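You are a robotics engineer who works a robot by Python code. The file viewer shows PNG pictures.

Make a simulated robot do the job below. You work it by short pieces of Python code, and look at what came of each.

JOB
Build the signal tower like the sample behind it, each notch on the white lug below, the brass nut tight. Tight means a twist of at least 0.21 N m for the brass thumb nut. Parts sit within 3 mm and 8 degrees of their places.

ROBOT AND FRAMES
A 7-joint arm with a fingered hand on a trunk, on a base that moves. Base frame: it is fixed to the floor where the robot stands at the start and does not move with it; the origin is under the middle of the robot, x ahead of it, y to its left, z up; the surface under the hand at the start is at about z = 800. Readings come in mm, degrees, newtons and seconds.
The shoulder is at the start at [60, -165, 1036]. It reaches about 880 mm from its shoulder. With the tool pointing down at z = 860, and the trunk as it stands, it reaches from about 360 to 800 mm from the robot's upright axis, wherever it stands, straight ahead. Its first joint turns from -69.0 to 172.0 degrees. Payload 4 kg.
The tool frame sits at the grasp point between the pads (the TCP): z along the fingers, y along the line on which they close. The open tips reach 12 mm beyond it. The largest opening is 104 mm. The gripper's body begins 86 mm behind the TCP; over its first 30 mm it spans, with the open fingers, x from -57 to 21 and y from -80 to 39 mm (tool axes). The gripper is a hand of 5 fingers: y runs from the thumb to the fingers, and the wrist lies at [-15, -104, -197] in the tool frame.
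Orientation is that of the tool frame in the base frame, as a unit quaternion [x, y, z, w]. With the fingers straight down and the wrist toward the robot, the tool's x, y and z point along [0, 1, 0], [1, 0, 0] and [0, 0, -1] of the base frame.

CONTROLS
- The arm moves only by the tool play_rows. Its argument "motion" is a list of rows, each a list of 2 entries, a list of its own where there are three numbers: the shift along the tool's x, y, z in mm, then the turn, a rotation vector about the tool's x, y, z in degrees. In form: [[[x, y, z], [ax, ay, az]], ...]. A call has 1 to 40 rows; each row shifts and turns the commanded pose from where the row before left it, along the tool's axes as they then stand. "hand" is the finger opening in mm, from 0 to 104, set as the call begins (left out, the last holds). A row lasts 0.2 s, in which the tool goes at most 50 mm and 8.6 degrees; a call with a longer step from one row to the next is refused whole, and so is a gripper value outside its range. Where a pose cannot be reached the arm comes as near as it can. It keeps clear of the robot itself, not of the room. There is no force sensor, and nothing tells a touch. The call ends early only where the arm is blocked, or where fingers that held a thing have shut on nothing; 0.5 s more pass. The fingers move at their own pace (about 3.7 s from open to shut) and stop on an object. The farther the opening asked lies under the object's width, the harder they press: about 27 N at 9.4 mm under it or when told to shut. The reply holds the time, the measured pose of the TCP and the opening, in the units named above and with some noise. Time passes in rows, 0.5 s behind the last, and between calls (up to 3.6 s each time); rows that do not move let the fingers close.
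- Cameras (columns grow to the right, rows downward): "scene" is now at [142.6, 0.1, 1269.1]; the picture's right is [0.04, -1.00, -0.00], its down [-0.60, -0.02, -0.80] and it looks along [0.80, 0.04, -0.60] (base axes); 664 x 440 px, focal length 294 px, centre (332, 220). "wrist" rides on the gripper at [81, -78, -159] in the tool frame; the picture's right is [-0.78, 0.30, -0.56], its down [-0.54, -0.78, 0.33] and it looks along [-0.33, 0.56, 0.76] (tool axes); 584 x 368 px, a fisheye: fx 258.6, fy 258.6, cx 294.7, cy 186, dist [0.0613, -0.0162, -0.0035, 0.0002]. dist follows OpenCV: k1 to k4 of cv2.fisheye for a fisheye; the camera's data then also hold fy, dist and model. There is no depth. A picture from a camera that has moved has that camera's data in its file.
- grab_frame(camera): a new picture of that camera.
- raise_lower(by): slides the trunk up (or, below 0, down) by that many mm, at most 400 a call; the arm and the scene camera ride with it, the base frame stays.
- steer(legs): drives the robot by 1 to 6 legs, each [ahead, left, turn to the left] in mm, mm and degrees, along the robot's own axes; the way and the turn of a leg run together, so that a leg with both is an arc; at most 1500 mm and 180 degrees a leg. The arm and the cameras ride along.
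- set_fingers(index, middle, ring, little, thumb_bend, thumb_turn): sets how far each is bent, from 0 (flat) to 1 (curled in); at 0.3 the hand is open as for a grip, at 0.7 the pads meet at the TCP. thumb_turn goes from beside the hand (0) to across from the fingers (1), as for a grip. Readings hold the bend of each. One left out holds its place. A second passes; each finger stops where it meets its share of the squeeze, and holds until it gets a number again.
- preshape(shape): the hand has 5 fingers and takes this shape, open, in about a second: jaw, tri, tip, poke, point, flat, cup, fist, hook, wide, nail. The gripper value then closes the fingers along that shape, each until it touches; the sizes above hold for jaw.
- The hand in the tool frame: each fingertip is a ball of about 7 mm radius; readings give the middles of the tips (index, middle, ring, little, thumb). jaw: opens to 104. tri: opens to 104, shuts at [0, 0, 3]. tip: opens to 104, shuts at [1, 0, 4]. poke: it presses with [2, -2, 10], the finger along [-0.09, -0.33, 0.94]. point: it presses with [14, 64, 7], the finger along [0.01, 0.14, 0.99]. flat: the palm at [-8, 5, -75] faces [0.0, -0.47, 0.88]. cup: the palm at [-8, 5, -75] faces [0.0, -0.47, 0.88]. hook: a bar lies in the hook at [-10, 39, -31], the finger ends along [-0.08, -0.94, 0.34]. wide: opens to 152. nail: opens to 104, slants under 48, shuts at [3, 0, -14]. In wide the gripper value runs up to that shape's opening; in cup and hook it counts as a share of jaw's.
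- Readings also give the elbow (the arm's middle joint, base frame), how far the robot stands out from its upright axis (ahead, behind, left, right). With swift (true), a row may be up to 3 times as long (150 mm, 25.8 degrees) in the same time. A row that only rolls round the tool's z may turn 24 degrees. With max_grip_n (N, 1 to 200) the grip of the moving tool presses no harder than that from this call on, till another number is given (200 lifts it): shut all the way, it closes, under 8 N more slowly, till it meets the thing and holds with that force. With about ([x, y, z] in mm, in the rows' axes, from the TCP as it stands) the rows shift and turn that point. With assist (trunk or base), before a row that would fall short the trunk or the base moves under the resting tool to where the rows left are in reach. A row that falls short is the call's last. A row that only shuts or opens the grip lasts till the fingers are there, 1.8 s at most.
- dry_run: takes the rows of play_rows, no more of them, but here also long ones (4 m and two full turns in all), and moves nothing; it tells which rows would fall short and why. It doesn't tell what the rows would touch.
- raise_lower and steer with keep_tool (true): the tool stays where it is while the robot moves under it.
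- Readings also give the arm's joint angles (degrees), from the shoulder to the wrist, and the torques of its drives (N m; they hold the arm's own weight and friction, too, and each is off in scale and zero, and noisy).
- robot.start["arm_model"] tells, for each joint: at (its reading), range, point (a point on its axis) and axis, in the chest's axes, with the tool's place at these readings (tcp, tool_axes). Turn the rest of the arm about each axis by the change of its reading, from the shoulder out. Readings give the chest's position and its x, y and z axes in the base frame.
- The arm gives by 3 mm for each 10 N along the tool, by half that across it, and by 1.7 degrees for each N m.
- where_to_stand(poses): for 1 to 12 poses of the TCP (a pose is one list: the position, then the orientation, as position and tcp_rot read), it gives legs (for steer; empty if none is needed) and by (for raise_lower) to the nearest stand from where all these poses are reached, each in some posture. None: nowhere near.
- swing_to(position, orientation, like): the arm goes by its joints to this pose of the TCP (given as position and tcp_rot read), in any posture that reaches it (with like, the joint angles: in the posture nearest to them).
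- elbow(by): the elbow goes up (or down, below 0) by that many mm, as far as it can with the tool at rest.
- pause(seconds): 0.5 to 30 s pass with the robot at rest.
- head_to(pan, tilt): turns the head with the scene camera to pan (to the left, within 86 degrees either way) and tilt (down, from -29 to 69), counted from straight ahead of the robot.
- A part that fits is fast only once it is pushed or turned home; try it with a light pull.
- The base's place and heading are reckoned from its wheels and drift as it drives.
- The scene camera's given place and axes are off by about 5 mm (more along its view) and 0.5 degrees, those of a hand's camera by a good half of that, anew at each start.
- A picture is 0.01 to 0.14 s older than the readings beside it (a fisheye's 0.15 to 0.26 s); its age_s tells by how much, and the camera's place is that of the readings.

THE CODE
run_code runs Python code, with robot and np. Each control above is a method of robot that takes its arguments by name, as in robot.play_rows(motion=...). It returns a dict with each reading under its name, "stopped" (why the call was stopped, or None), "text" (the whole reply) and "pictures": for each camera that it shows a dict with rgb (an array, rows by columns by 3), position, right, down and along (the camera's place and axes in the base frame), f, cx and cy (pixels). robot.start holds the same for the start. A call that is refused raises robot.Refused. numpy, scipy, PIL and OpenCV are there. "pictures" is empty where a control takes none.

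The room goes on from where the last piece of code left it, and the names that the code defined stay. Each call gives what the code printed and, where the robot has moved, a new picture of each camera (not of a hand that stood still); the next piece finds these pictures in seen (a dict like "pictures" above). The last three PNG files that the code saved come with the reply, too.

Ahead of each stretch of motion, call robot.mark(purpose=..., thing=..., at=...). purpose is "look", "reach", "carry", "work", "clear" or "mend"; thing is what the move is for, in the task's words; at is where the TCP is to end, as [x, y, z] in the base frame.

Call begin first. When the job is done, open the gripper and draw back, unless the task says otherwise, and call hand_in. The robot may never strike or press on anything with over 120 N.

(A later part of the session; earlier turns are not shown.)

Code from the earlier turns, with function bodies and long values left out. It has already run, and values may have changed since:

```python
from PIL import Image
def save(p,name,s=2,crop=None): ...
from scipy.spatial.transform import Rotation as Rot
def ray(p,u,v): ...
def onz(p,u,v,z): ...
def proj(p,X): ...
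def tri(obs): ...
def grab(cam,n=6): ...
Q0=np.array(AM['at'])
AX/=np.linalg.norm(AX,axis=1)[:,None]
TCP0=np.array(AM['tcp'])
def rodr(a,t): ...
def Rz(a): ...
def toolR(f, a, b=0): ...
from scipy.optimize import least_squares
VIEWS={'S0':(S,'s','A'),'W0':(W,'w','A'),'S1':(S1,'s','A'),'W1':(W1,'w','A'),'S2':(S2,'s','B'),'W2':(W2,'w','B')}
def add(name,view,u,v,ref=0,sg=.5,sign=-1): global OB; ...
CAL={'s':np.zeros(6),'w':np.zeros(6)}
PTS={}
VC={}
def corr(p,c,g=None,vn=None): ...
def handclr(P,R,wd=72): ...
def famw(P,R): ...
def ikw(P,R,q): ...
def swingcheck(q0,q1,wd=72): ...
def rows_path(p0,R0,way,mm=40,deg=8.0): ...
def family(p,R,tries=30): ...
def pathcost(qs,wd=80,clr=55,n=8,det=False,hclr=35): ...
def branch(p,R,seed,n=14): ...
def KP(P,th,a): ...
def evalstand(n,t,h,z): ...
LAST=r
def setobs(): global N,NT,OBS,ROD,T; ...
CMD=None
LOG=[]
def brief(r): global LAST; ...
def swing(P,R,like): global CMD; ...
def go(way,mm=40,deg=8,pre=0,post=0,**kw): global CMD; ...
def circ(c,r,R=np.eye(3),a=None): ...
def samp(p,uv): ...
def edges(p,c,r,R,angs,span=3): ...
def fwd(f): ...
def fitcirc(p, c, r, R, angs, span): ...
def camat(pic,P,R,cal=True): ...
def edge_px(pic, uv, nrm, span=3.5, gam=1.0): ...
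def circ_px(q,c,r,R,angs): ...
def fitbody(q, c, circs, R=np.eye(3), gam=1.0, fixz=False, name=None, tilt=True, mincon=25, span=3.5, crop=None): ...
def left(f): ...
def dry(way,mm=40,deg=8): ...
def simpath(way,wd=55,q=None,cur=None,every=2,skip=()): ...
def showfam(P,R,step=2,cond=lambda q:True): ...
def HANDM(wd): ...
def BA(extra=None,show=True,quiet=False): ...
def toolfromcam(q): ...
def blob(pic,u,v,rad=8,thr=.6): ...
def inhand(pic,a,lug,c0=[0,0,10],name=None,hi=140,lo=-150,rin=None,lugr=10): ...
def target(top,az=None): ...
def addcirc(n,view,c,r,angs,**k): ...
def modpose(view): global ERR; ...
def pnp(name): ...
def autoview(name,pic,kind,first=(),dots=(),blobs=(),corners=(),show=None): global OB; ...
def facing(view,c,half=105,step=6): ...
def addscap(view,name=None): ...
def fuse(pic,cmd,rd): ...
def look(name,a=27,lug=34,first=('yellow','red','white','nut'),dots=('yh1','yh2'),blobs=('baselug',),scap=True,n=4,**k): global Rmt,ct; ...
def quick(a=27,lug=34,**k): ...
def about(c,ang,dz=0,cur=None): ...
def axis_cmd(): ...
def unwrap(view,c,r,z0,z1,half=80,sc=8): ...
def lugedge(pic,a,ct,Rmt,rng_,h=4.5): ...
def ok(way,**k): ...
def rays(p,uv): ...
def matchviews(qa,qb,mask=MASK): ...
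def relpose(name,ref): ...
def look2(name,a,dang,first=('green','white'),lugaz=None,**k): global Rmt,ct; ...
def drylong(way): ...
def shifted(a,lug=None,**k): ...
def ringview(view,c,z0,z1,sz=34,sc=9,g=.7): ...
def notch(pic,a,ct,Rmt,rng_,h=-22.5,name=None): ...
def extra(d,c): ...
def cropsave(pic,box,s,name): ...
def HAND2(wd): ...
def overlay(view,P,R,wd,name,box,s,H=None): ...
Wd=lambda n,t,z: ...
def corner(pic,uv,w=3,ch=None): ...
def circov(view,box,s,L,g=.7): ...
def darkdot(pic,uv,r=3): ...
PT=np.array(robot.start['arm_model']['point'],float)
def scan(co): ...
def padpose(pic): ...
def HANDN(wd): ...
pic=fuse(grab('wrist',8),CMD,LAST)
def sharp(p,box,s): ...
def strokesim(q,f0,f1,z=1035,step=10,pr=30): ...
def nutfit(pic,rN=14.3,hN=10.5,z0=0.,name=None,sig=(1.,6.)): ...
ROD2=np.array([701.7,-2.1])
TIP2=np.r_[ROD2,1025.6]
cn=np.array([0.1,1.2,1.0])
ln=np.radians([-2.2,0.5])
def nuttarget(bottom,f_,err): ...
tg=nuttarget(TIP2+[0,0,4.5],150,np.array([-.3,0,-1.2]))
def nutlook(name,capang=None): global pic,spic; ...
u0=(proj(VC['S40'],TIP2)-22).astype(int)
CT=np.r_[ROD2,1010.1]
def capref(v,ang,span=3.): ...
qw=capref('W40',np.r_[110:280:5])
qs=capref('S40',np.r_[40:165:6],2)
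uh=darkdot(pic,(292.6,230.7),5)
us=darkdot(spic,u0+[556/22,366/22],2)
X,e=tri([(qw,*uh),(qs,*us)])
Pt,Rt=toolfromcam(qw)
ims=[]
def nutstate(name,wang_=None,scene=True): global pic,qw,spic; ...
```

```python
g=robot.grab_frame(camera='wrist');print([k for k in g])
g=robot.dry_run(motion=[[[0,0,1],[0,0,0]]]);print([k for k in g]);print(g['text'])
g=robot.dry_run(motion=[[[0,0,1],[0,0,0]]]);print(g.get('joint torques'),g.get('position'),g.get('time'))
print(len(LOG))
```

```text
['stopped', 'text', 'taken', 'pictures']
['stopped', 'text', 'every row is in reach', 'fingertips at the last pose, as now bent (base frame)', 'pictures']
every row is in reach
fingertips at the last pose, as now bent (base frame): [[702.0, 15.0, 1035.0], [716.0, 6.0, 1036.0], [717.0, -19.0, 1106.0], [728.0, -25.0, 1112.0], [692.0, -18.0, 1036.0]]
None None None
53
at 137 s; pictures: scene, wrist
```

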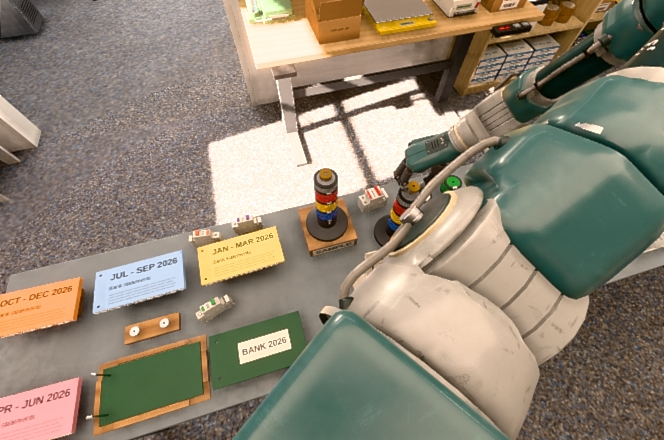

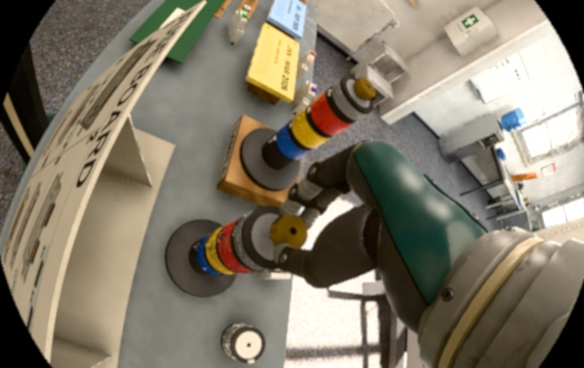

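```python
def frames(q):
    R=np.eye(3);t=np.zeros(3);pts=[];axs=[];Rs=[]
    for i in range(7):
        pts.append(R@PT[i]+t);axs.append(R@AX[i]);Ri=rodr(AX[i],np.radians(q[i]-Q0[i]));t=R@(PT[i]-Ri@PT[i])+t;R=R@Ri;Rs.append(R)
    return np.array(pts)/1e3,np.array(axs),Rs,(R@TCP0+t)/1e3
def regr(r):
    q=np.array(r['joint angles']);pts,axs,Rs,tcp=frames(q);up=np.array(r['chest axes'])@[0,0,1.];Y=np.zeros((7,22))
    for j in range(7):
        for l in range(j,7): Y[j,3*l:3*l+3]=np.cross(up,axs[j])@Rs[l]
        Y[j,21]=np.cross(up,axs[j])@(tcp-pts[j])*(r.get('held',0))
    return Y
def jac(r):
    pts,axs,Rs,tcp=frames(np.array(r['joint angles']));Rb=np.array(r['chest axes']).T
    return np.vstack([Rb@np.cross(axs,tcp-pts).T,Rb@axs.T])
for i,(c_,r_) in enumerate(LOG):
    r_['held']=float(r_['width']<52 and not 121<r_['time']<126)
def dirs():
    D=[np.zeros(7)]
    for (c0,a_),(c1,b_) in zip(LOG[:-1],LOG[1:]):
        dq=np.array(b_['joint angles'])-a_['joint angles'];D.append(np.where(np.abs(dq)>.25,np.sign(dq),D[-1]))
    return np.array(D)
def gfit(idx):
    global GP
    Y=np.array([regr(LOG[i][1]) for i in idx]);tq=np.array([LOG[i][1]['joint torques'] for i in idx]);D=dirs()[idx];sg=np.array([.35,.35,.25,.25,.08,.08,.04])
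    f_=lambda x:np.r_[(((Y@x[:22])*(1+x[22:29])+x[29:36]+D*x[36:43]-tq)/sg).ravel(),x[:22]*1e-2,x[22:29]/.05]
    o=least_squares(f_,np.zeros(43),loss='soft_l1');GP=o.x;E=-o.fun[:tq.size].reshape(-1,7)*sg
    print('scale',GP[22:29].round(3).tolist(),'zero',GP[29:36].round(2).tolist(),'fric',GP[36:43].round(3).tolist(),'held %.2f'%GP[21],'sd',(1.48*np.median(np.abs(E),0)).round(3).tolist());return E
E=gfit(list(range(len(LOG))))
for (c_,r_),e in list(zip(LOG,E))[-22:]: print(r_['time'],e.round(2).tolist())
```

```text
scale [-0.011, -0.008, -0.01, 0.004, 0.017, 0.008, -0.001] zero [1.81, -0.04, -1.06, -0.84, -0.15, -0.02, 0.18] fric [-0.017, -0.073, -0.103, 0.058, 0.01, 0.015, -0.004] held 0.30 sd [0.41, 0.357, 0.261, 0.318, 0.057, 0.08, 0.026]
94.0 [-0.31, -0.14, 0.09, -0.11, 0.07, -0.04, 0.05]
96.4 [-0.31, -0.64, 0.18, -0.21, -0.01, 0.02, -0.02]
99.3 [-0.32, 0.33, -0.01, 0.11, 0.03, -0.09, 0.0]
100.3 [-0.09, -0.09, 0.47, -0.21, 0.05, 0.12, -0.02]
102.2 [0.29, -0.45, 0.01, 0.04, 0.01, 0.01, -0.05]
107.8 [-0.33, -0.29, 0.17, -0.47, 0.0, 0.01, 0.02]
109.0 [-0.27, 0.24, 0.23, 0.02, 0.02, -0.07, 0.01]
110.6 [0.52, 0.6, -0.37, 0.15, -0.01, 0.02, -0.0]
112.0 [-0.59, 0.14, -0.67, 0.38, 0.02, 0.03, 0.02]
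113.1 [-1.74, -1.14, -2.11, -0.15, -0.07, 0.17, -0.03]
114.6 [-0.22, 0.17, 0.0, 0.0, 0.03, -0.02, 0.01]
116.3 [0.41, -0.16, -0.2, 0.07, 0.04, -0.06, -0.04]
119.7 [-0.39, 0.24, 0.22, 0.01, 0.02, -0.01, 0.04]
121.6 [-0.4, 0.03, 0.45, -0.37, -0.08, 0.04, -0.02]
123.7 [0.41, 0.14, 0.17, -0.39, 0.15, 0.08, -0.04]
124.5 [-0.26, -0.38, 0.37, -0.17, -0.07, 0.08, 0.06]
125.0 [-0.2, 0.17, 0.2, 0.24, 0.09, -0.05, 0.02]
126.9 [0.09, -0.38, -0.14, -0.13, -0.0, 0.01, 0.01]
130.2 [-0.03, -0.36, -0.17, 0.25, -0.05, 0.03, -0.02]
134.0 [0.19, 0.09, -0.27, -0.08, 0.05, -0.05, -0.02]
135.8 [-0.28, -0.03, 0.18, -0.33, 0.01, 0.08, 0.02]
137.0 [-0.65, 0.41, -0.11, -0.48, -0.12, -0.06, 0.02]
at 137 s; pictures: none, as the robot has not moved
```

```python
idx=[i for i,e in enumerate(E) if np.abs(e/[.35,.35,.25,.25,.08,.08,.04]).max()<4];E=gfit(idx);FREE=idx
SG=np.array([.38,.38,.28,.28,.07,.075,.03])
def tres(r):
    r=dict(r);r['held']=float(r['width']<26);return np.array(r['joint torques'])-((regr(r)@GP[:22])*(1+GP[22:29])+GP[29:36])
def wrench(r=None,rs=None):
    rs=rs or [r or LAST];A_=np.vstack([jac(r).T/SG[:,None] for r in rs]+[np.diag(1/np.array([15,15,20,.15,.15,1.]))]);b_=np.r_[np.concatenate([tres(r)/SG for r in rs]),np.zeros(6)]
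    w=np.linalg.lstsq(A_,b_,rcond=None)[0];sd=np.sqrt(np.diag(np.linalg.inv(A_.T@A_)))
    print('  hand exerts F',w[:3].round(1).tolist(),'+-',sd[:3].round(1).tolist(),'Mxy',w[3:5].round(2).tolist(),'clockwise twist %.3f +- %.3f'%(-w[5],sd[5]),'tq7 res %.2f'%tres(rs[-1])[6]);return w
wrench(LOG[-13][1]);wrench()
go([(CMD[0]+[-.2,.2,-5],CMD[1],2.5)],post=1);wrench();nutstate('W42')
```

```text
scale [-0.01, -0.012, -0.005, 0.011, 0.01, 0.006, -0.001] zero [1.63, 0.02, -1.11, -0.83, -0.13, -0.03, 0.19] fric [-0.03, -0.1, -0.11, 0.05, 0.007, 0.023, -0.004] held 0.43 sd [0.383, 0.311, 0.244, 0.307, 0.051, 0.077, 0.026]
  hand exerts F [-1.4, 0.3, -5.6] +- [0.8, 0.6, 1.2] Mxy [0.07, 0.05] clockwise twist -0.065 +- 0.076 tq7 res -0.03
  hand exerts F [-0.5, -1.2, 0.8] +- [0.6, 0.6, 0.9] Mxy [0.02, 0.09] clockwise twist -0.040 +- 0.078 tq7 res 0.02
t 137.9 stopped None pos [ 701.1   -3.4 1035.2] err [ 0.8 -1.1 -0.6] rot err [0.17, 0.27, -0.16] w 17.5
  q [ 21.9 118.8 -89.5 108.3  14.7  33.8  38.8] m 28 arm 175 card tips [[7.5, 15.8, 3.7], [-8.6, 15.0, 4.0], [-0.3, -18.7, 3.1]] tq [1.98, 14.92, 2.55, -2.34, 0.1, 0.35, 0.17] chest [361.7, 382.5, 1386.8]
  hand exerts F [0.3, -0.8, -0.5] +- [0.6, 0.6, 0.9] Mxy [-0.06, 0.04] clockwise twist 0.008 +- 0.078 tq7 res -0.02
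centre [699.7, -2.75, 804.04] axis lean deg [0.0, 0.0] scale -0.12 [(30, -0.01, 0.09)]
centre [700.37, -1.6, 1010.1] axis lean deg [0.0, 0.0] scale -0.72 [(28, -0.01, 0.04)]
true-cmd [1.5, -1.03, -0.2] hole px [293.17, 230.66] if on axis: top z 1035.97 side [0.1, -0.42] in tool [0.42, 0.66, -0.38]
S {'yh1': [0.2, -0.1], 'yh2': [-0.1, 0.2], 'sample': [-0.3, -0.2]}
at 138 s; pictures: scene, wrist, a.png
```

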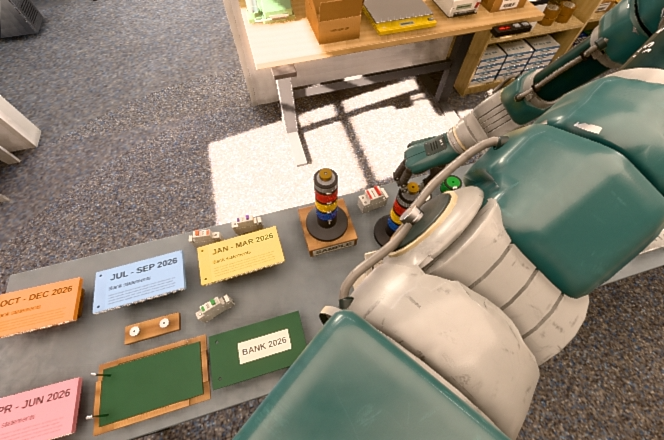

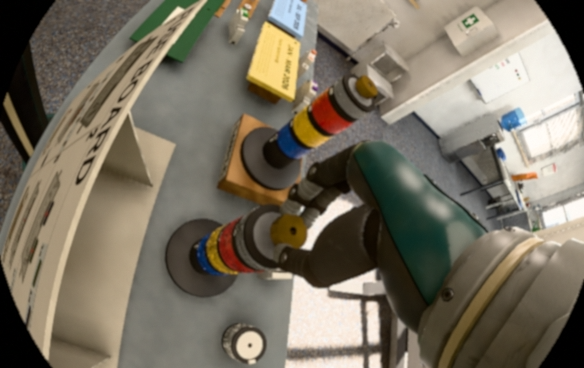

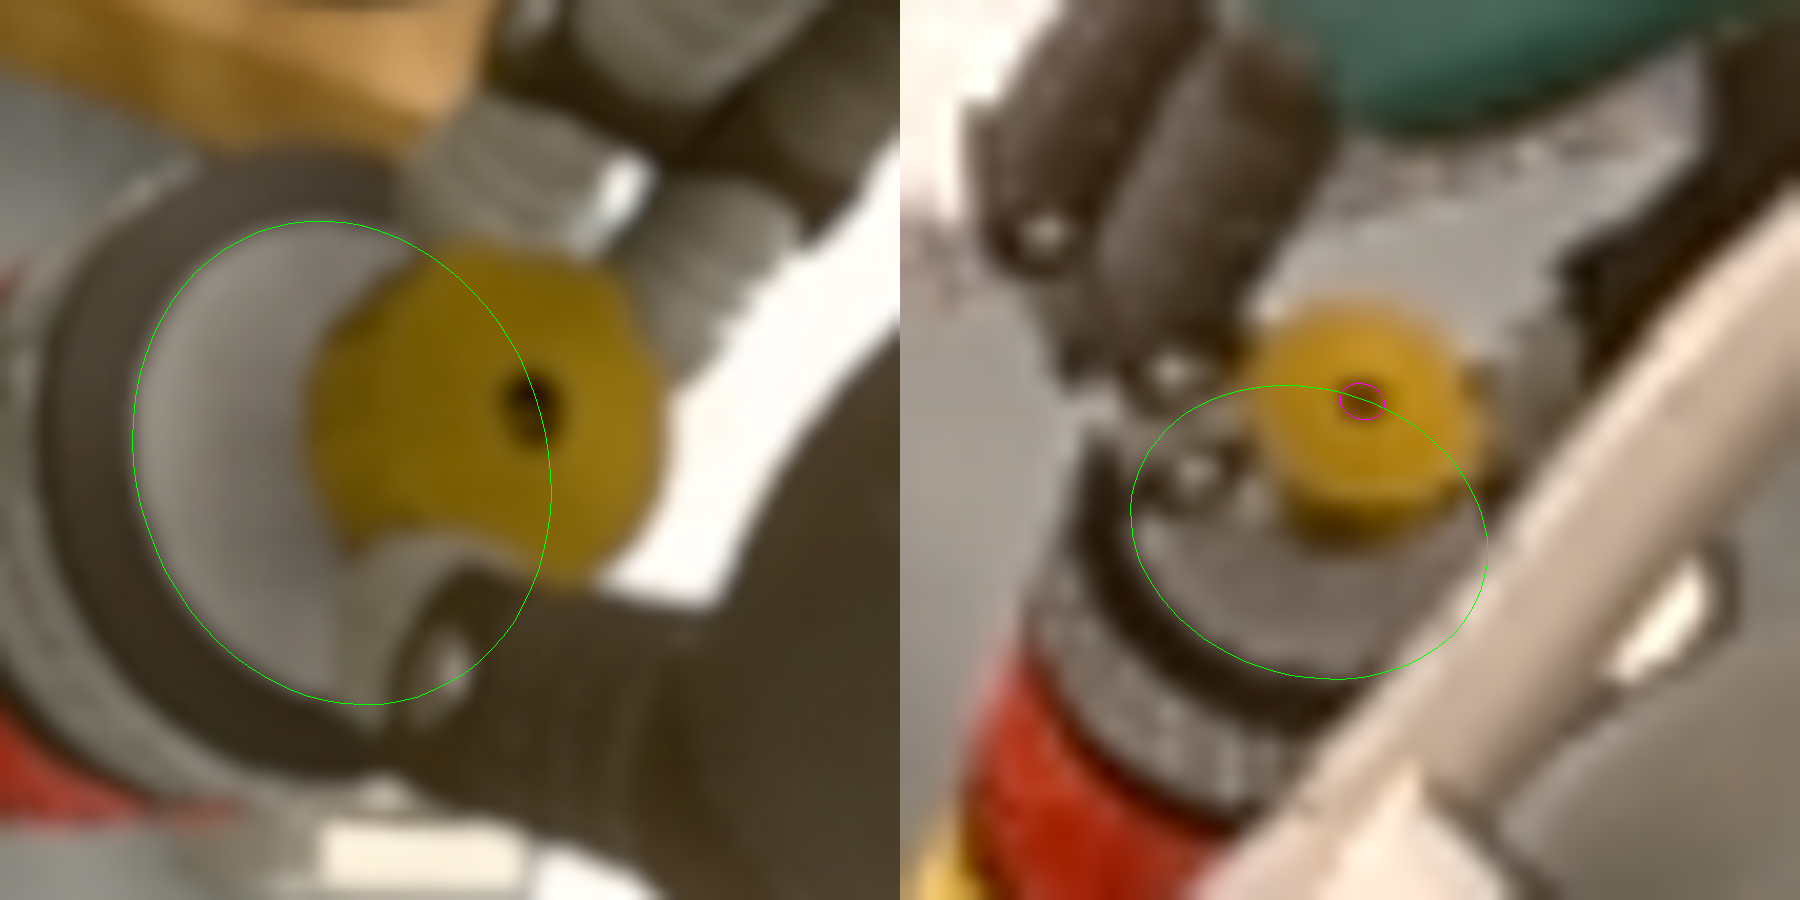

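```python
go([(CMD[0]+[-.2,.3,-5],CMD[1],2.5)],post=1);wrench();nutstate('W43')
```

```text
t 139.1 stopped None pos [ 700.8   -2.2 1030.3] err [ 0.7 -0.2 -0.5] rot err [0.17, 0.27, -0.16] w 18.1
  q [ 22.3 118.1 -90.1 108.1  15.   33.4  38.2] m 28 arm 169 card tips [[7.5, 15.8, 3.7], [-8.5, 15.7, 4.0], [-1.2, -18.1, 3.7]] tq [1.09, 14.58, 1.01, -1.6, -0.14, 0.68, 0.19] chest [361.9, 382.1, 1384.9]
  hand exerts F [-2.9, -0.4, -0.6] +- [0.6, 0.6, 0.9] Mxy [0.01, -0.07] clockwise twist -0.026 +- 0.078 tq7 res -0.00
centre [700.04, -2.67, 804.04] axis lean deg [0.0, 0.0] scale 0.55 [(30, 0.01, 0.09)]
centre [701.21, -1.49, 1010.1] axis lean deg [0.0, 0.0] scale -0.03 [(28, -0.0, 0.05)]
true-cmd [1.07, -0.96, -0.39] hole px [293.91, 230.79] if on axis: top z 1030.95 side [0.05, -0.2] in tool [-0.15, 0.82, -0.53]
S {'yh1': [0.1, -0.1], 'yh2': [-0.1, 0.1], 'sample': [-0.1, -0.2]}
at 139 s; pictures: scene, wrist, a.png
```

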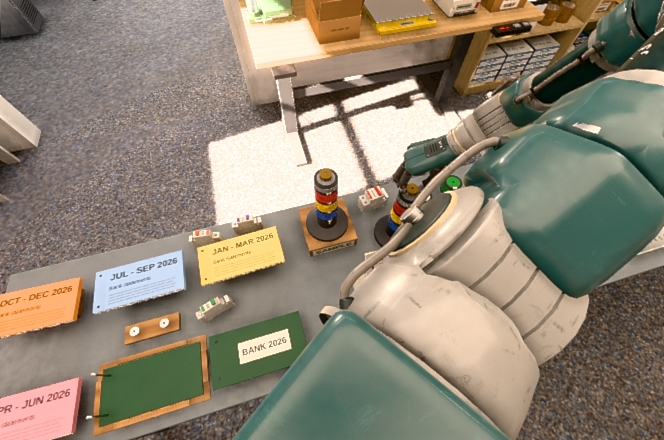

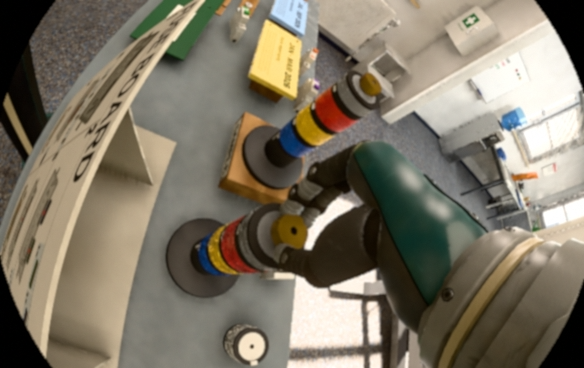

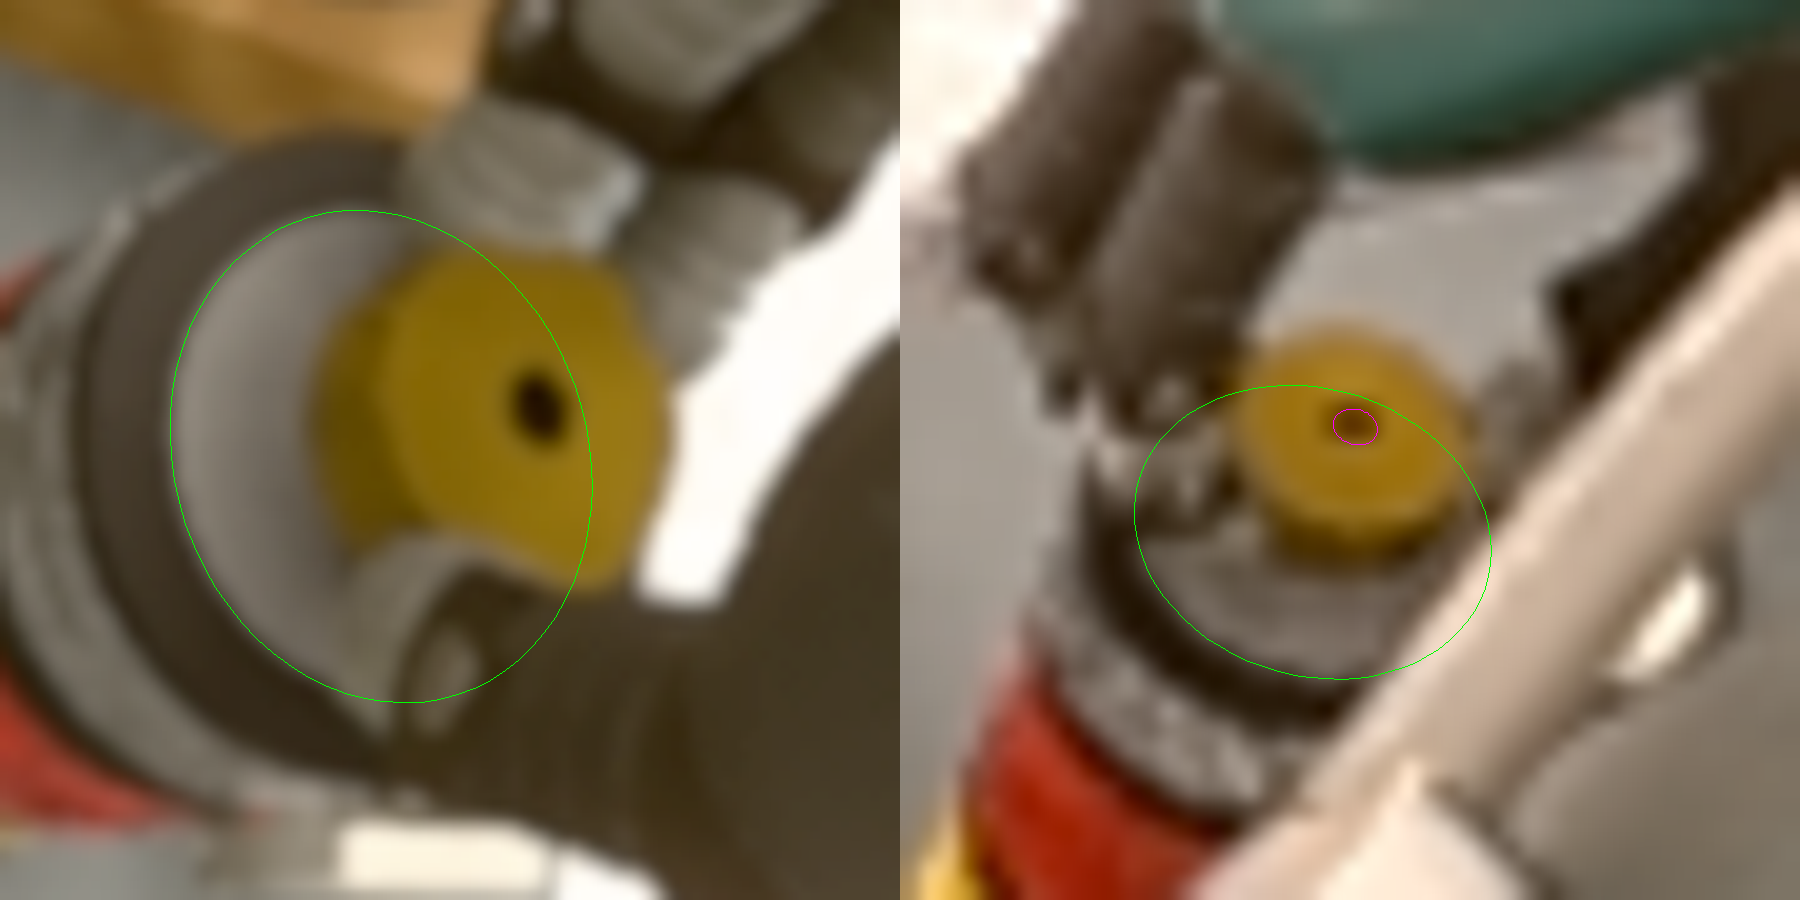

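```python
go([(CMD[0]+[.6,.1,-3.5],CMD[1],2)],post=1);wrench();nutstate('W44')
```

```text
t 139.8 stopped None pos [ 700.6   -2.3 1030. ] err [-0.1 -0.4  2.7] rot err [0.22, 0.02, -0.15] w 18.0
  q [ 22.2 117.8 -89.9 107.8  15.   33.4  38.3] m 29 arm 169 card tips [[8.8, 15.1, 3.9], [-8.8, 14.9, 3.8], [-1.2, -18.1, 3.7]] tq [0.13, 11.91, 1.06, -1.69, -0.31, 0.12, 0.13] chest [360.8, 382.8, 1386.0]
  hand exerts F [-0.7, 0.4, -8.3] +- [0.6, 0.6, 0.9] Mxy [0.03, 0.06] clockwise twist -0.089 +- 0.078 tq7 res -0.06
centre [699.96, -2.62, 804.04] axis lean deg [0.0, 0.0] scale 0.07 [(30, -0.01, 0.07)]
centre [700.27, -1.73, 1010.1] axis lean deg [0.0, 0.0] scale -0.64 [(28, -0.0, 0.04)]
true-cmd [1.31, -0.98, 1.43] hole px [293.94, 230.29] if on axis: top z 1030.57 side [-0.01, 0.04] in tool [0.65, 0.53, -1.86]
S {'yh1': [0.1, -0.0], 'yh2': [-0.0, 0.1], 'sample': [-0.2, -0.2]}
at 140 s; pictures: scene, wrist, a.png
```

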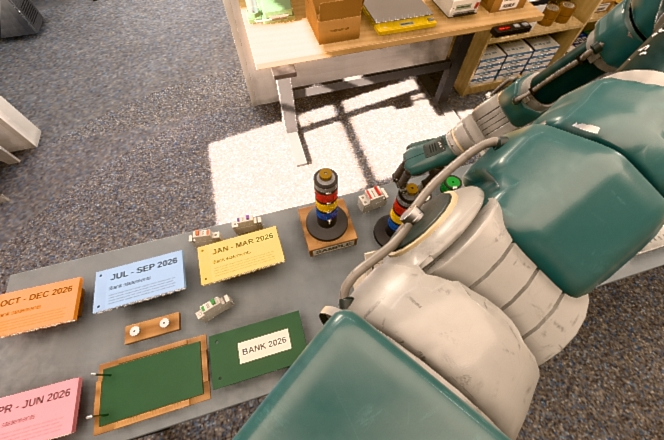

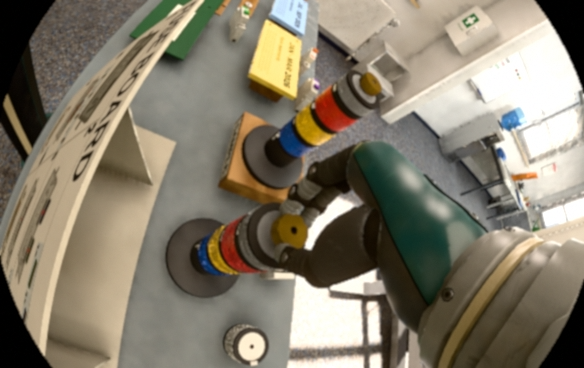

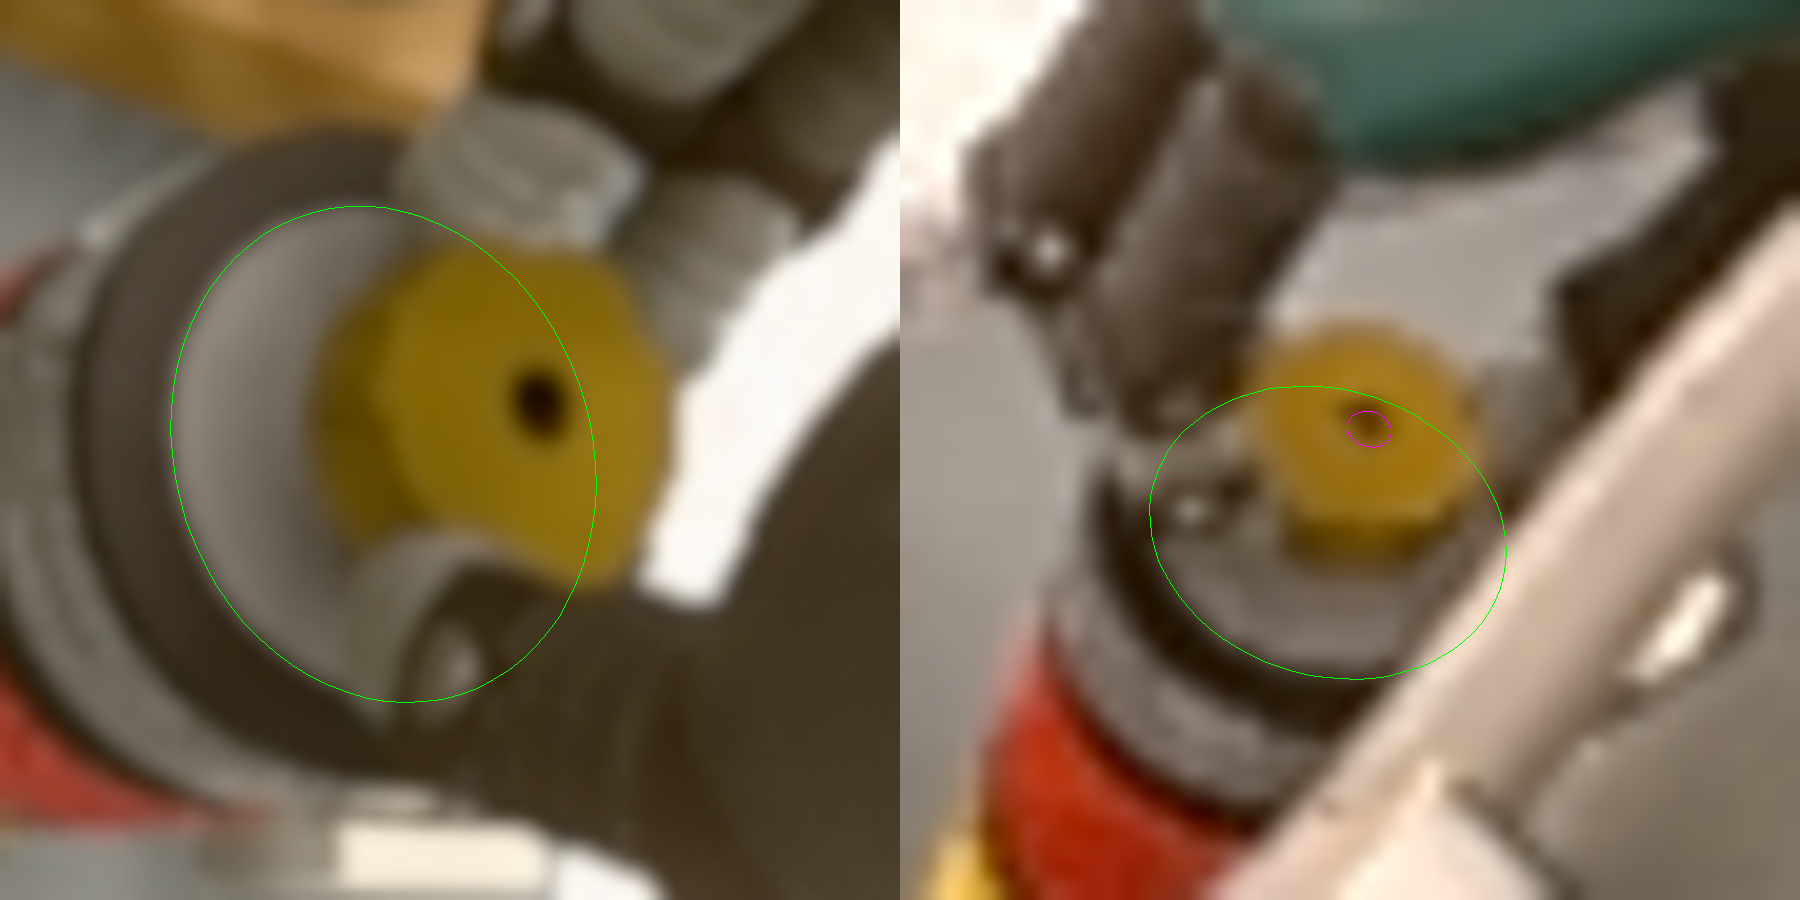

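```python
AXC=np.array([701.1,-2.0])
def stroke(ang,dz,step=8.4):
    n=int(np.ceil(abs(ang)/step));return [(*about(AXC,-ang*k/n,dz*k/n),40,8.55) for k in range(1,n+1)]
print(LAST["joints allow a turn about the tool's z of"]);ok(stroke(176,0))
robot.mark(purpose='work',thing='brass nut',at=[701.,-2.,1027.])
go(stroke(84,+.5));wrench();nutstate('W45');print(LAST["joints allow a turn about the tool's z of"])
```

```text
[150.0, -240.0]
21 every row is in reach
t 142.3 stopped None pos [ 700.1   -2.  1029.5] err [-1.1 -0.4  1.7] rot err [0.24, -0.35, 0.08] w 18.8
  q [  91.5  135.8 -127.   134.    22.5  -46.7   69.5] m 10 arm 128 card tips [[8.8, 15.1, 3.9], [-9.1, 15.1, 2.8], [-0.1, -17.5, 3.5]] tq [-3.03, -0.4, 2.72, 1.29, -0.32, 0.09, 0.22] chest [359.8, 383.4, 1385.0]
  hand exerts F [0.7, 0.8, -7.4] +- [0.9, 0.6, 1.2] Mxy [-0.11, -0.05] clockwise twist 0.113 +- 0.082 tq7 res 0.03
centre [700.48, -1.07, 804.04] axis lean deg [0.0, 0.0] scale 0.20 [(30, -0.01, 0.14)]
centre [700.69, -1.67, 1010.1] axis lean deg [0.0, 0.0] scale -0.96 [(28, -0.0, 0.07)]
true-cmd [0.7, -0.77, 0.74] hole px [293.05, 230.57] if on axis: top z 1029.45 side [0.88, 0.32] in tool [0.82, 0.39, -0.94]
S {'yh1': [0.1, -0.0], 'yh2': [-0.1, 0.0], 'sample': [-0.2, 0.0]}
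[110.0, -320.0]
at 142 s; pictures: scene, wrist, a.png
```

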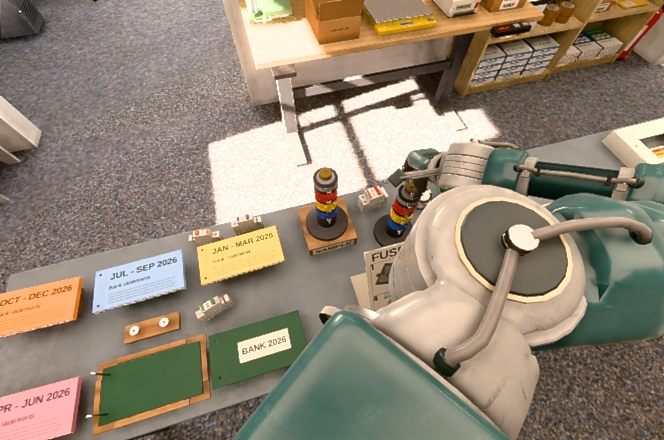

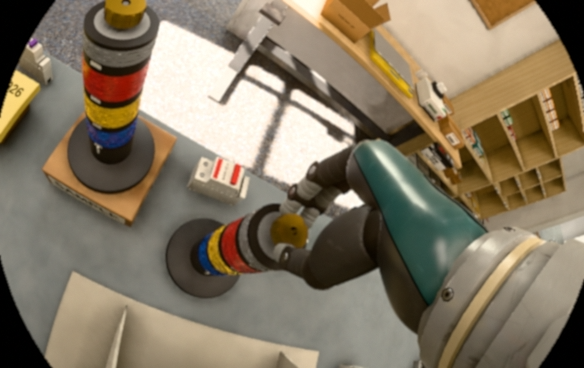

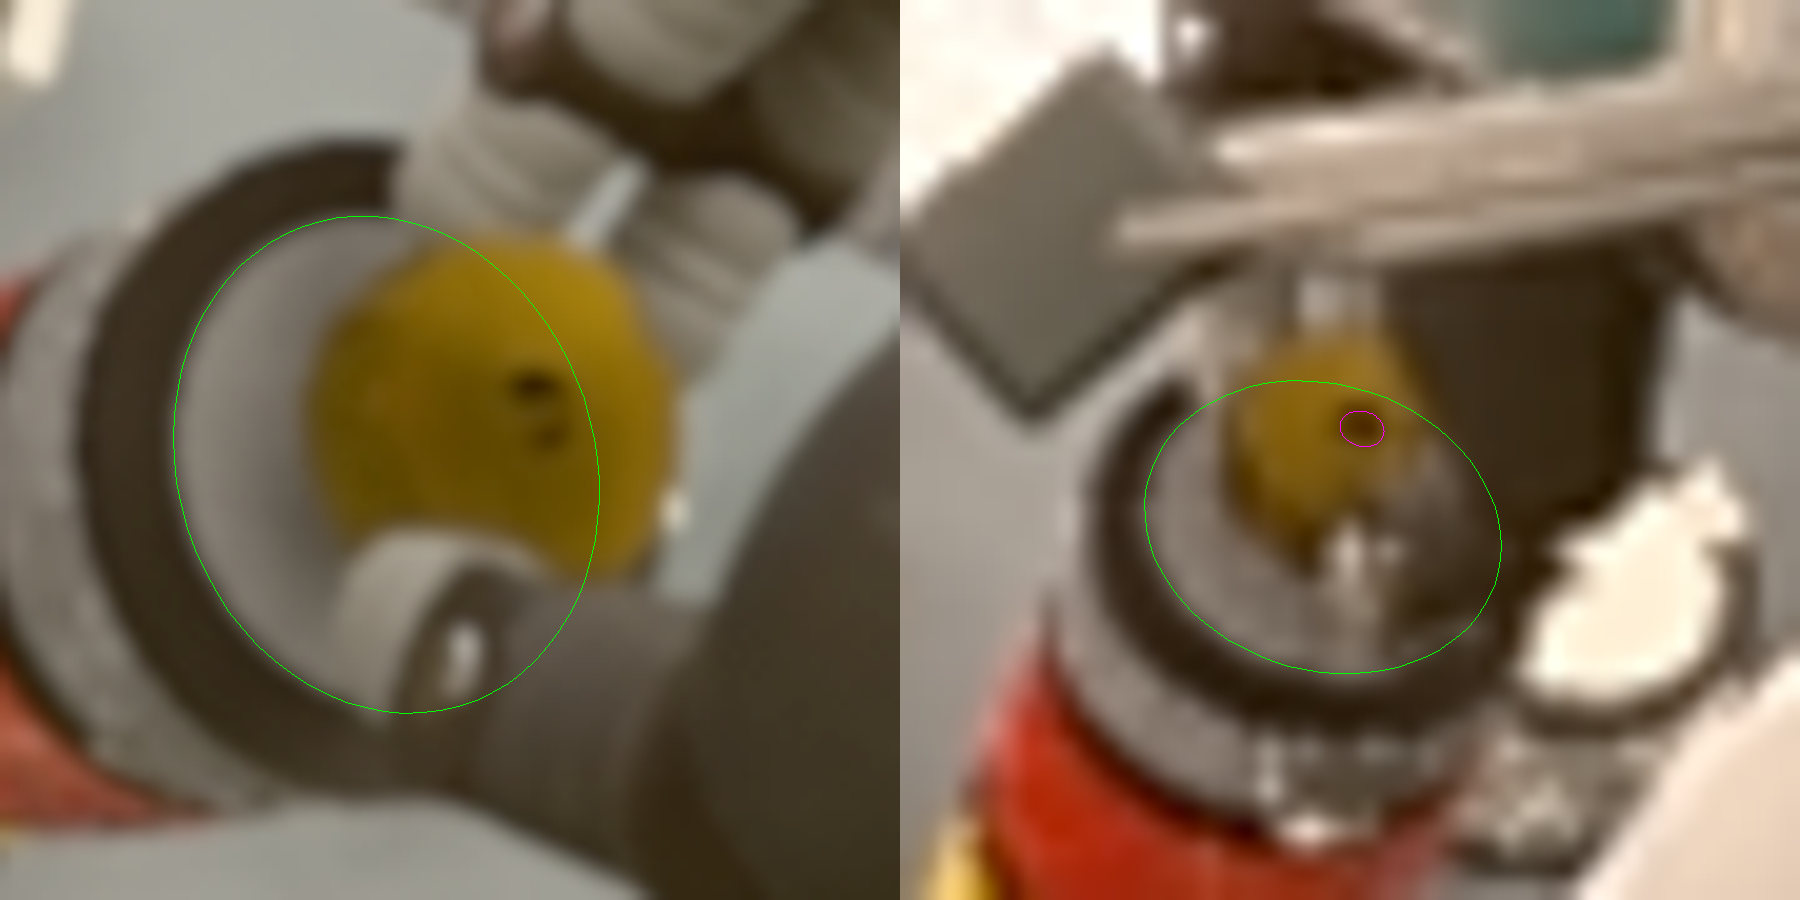

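```python
if ok(stroke(101,0)):
    go(stroke(101,0),post=1);wrench();nutstate('W46');print(LAST["joints allow a turn about the tool's z of"])
```

```text
13 every row is in reach
t 145.3 stopped None pos [ 700.3   -1.5 1028.4] err [-1.1  0.7  0.6] rot err [-0.09, -0.05, 0.09] w 18.1
  q [  91.3  101.  -122.3  120.7   66.4 -101.   167.5] m 4 arm 149 sample tips [[8.7, 15.4, 3.0], [-8.0, 14.1, 3.0], [-0.1, -17.5, 3.5]] tq [3.81, -0.53, 3.91, -0.71, -0.54, 0.0, 0.22] chest [360.6, 383.5, 1386.0]
  hand exerts F [2.0, -1.6, -7.3] +- [0.6, 0.6, 0.8] Mxy [0.03, 0.07] clockwise twist 0.053 +- 0.073 tq7 res 0.03
centre [702.15, -2.1, 804.04] axis lean deg [0.0, 0.0] scale 0.31 [(30, 0.01, 0.09)]
centre [700.93, -1.87, 1010.1] axis lean deg [0.0, 0.0] scale -1.35 [(28, 0.0, 0.07)]
true-cmd [-0.11, 0.14, -0.53] hole px [293.55, 230.21] if on axis: top z 1028.90 side [0.13, -0.87] in tool [0.89, 0.51, -1.67]
S {'yh1': [-0.3, 0.1], 'yh2': [0.2, -0.0], 'sample': [0.2, -0.2]}
[10.0, -360.0]
at 145 s; pictures: scene, wrist, a.png
```

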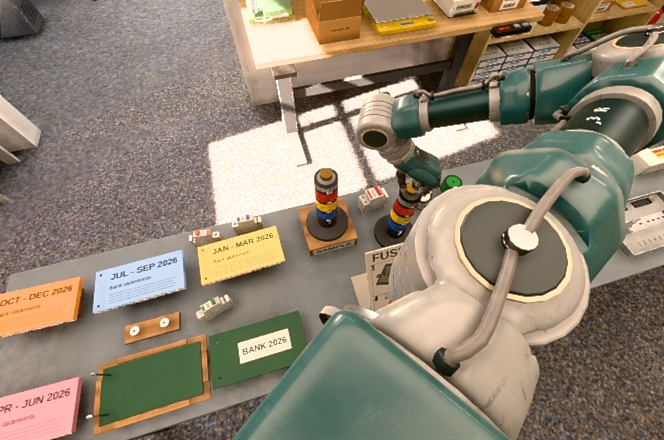

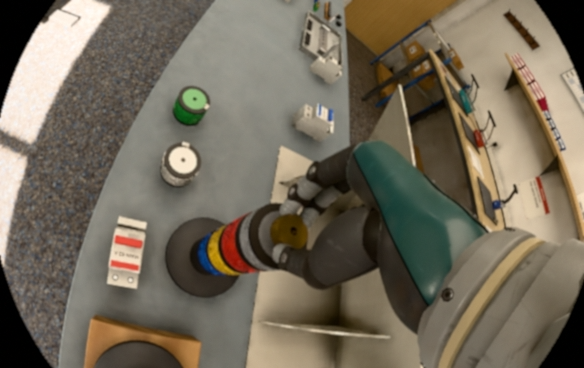

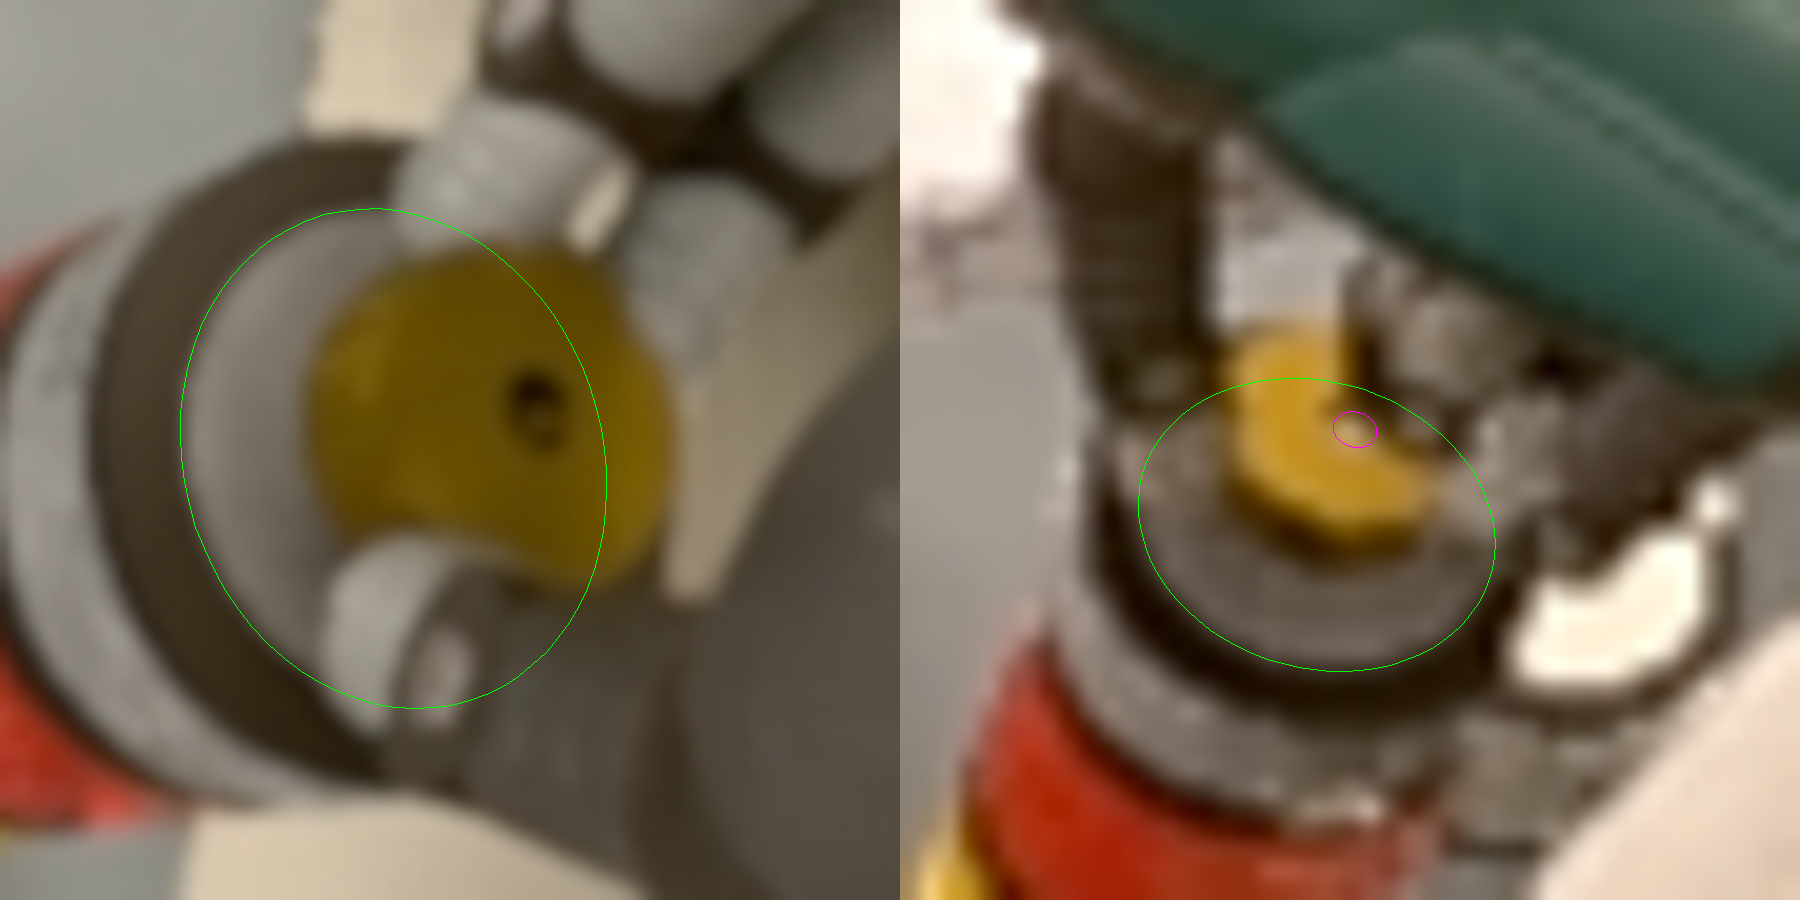

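```python
def fnow(): return np.degrees(np.arctan2(CMD[1][1,0],CMD[1][0,0]))
print(fnow(),CMD[0])
def backrows(ang,z,step=20):
    f0=fnow();tg=(np.r_[701.5,-2.1,z],toolR(f0+7,0));rows=rows_path(*CMD,[tg],40,8.5);n=int(np.ceil((ang-7)/step))
    return rows+[[[0,0,0],[0,0,-(ang-7)/n]]]*n,(tg[0],toolR(f0+ang,0))
for ang in (280,300,330,360,400,420):
    rows,_=backrows(ang,1028.5);print(ang,len(rows),robot.dry_run(motion=rows)['text'].split('\n')[0])
```

```text
-35.00959522752118 [ 701.4   -2.2 1027.8]
280 15 every row is in reach
300 16 every row is in reach
330 18 every row is in reach
360 19 every row is in reach
400 21 every row is in reach
420 22 every row is in reach
at 145 s; pictures: scene, wrist
```

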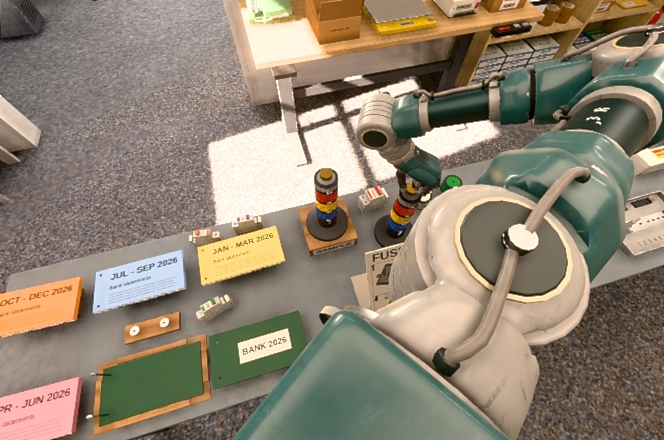

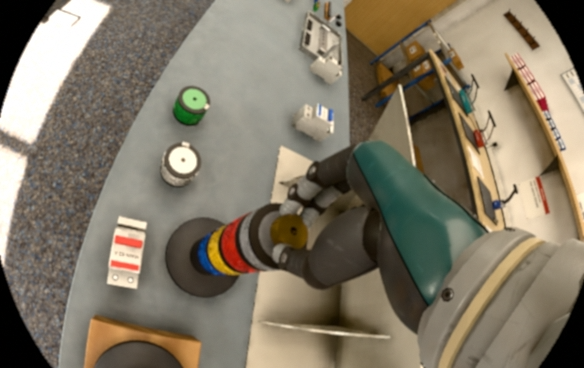

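```python
go([],pre=1,hand=52);wrench()
def playrows(rows,end,**kw):
    global CMD
    r=robot.play_rows(motion=rows,**kw);CMD=end;brief(r)
    if r['stopped']: print(r['text'])
    return r
rows,end=backrows(410,1028.5,18)
playrows(rows,end);wrench();nutstate('W47');print(LAST["joints allow a turn about the tool's z of"])
```

```text
t 147.6 stopped None pos [ 701.6   -1.6 1026.6] err [ 0.2  0.6 -1.2] rot err [0.1, -0.22, 0.08] w 52.0
  q [  91.2  100.9 -122.6  120.6   66.3 -100.5  167.8] m 4 arm 146 sample tips [[9.2, 32.8, 4.3], [-8.4, 32.9, 3.8], [-0.1, -32.9, 3.7]] tq [3.67, 0.48, 4.42, 0.42, -0.39, -0.71, 0.22] chest [362.4, 382.7, 1384.0]
  hand exerts F [-0.5, -0.9, -1.4] +- [0.6, 0.6, 0.8] Mxy [0.01, -0.12] clockwise twist -0.035 +- 0.073 tq7 res 0.03
t 153.0 stopped None pos [ 700.3   -0.8 1028.5] err [-1.2  1.3  0. ] rot err [0.05, 0.47, 0.3] w 52.0
  q [  32.   108.5  -84.1  135.1 -145.9   73.8  -32.1] m 8 arm 146 card tips [[9.2, 32.8, 4.3], [-8.4, 32.9, 3.8], [-0.1, -32.9, 3.7]] tq [3.45, 11.71, 2.99, -0.01, -0.42, 0.78, 0.23] chest [362.4, 382.7, 1384.4]
  hand exerts F [0.5, -0.5, -0.1] +- [0.7, 0.6, 1.0] Mxy [0.02, 0.11] clockwise twist 0.117 +- 0.077 tq7 res 0.04
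centre [702.5, -0.98, 804.04] axis lean deg [0.0, 0.0] scale 0.33 [(30, 0.01, 0.13)]
centre [700.98, -3.12, 1010.1] axis lean deg [0.0, 0.0] scale -0.22 [(28, -0.0, 0.05)]
true-cmd [-0.48, 0.02, -2.82] hole px [295.47, 230.33] if on axis: top z 1029.66 side [-0.14, 0.08] in tool [0.5, 0.09, -3.98]
S {'yh1': [0.1, -0.0], 'yh2': [-0.1, 0.1], 'sample': [-0.1, -0.2]}
[360.0, -20.0]
at 153 s; pictures: scene, wrist, a.png
```

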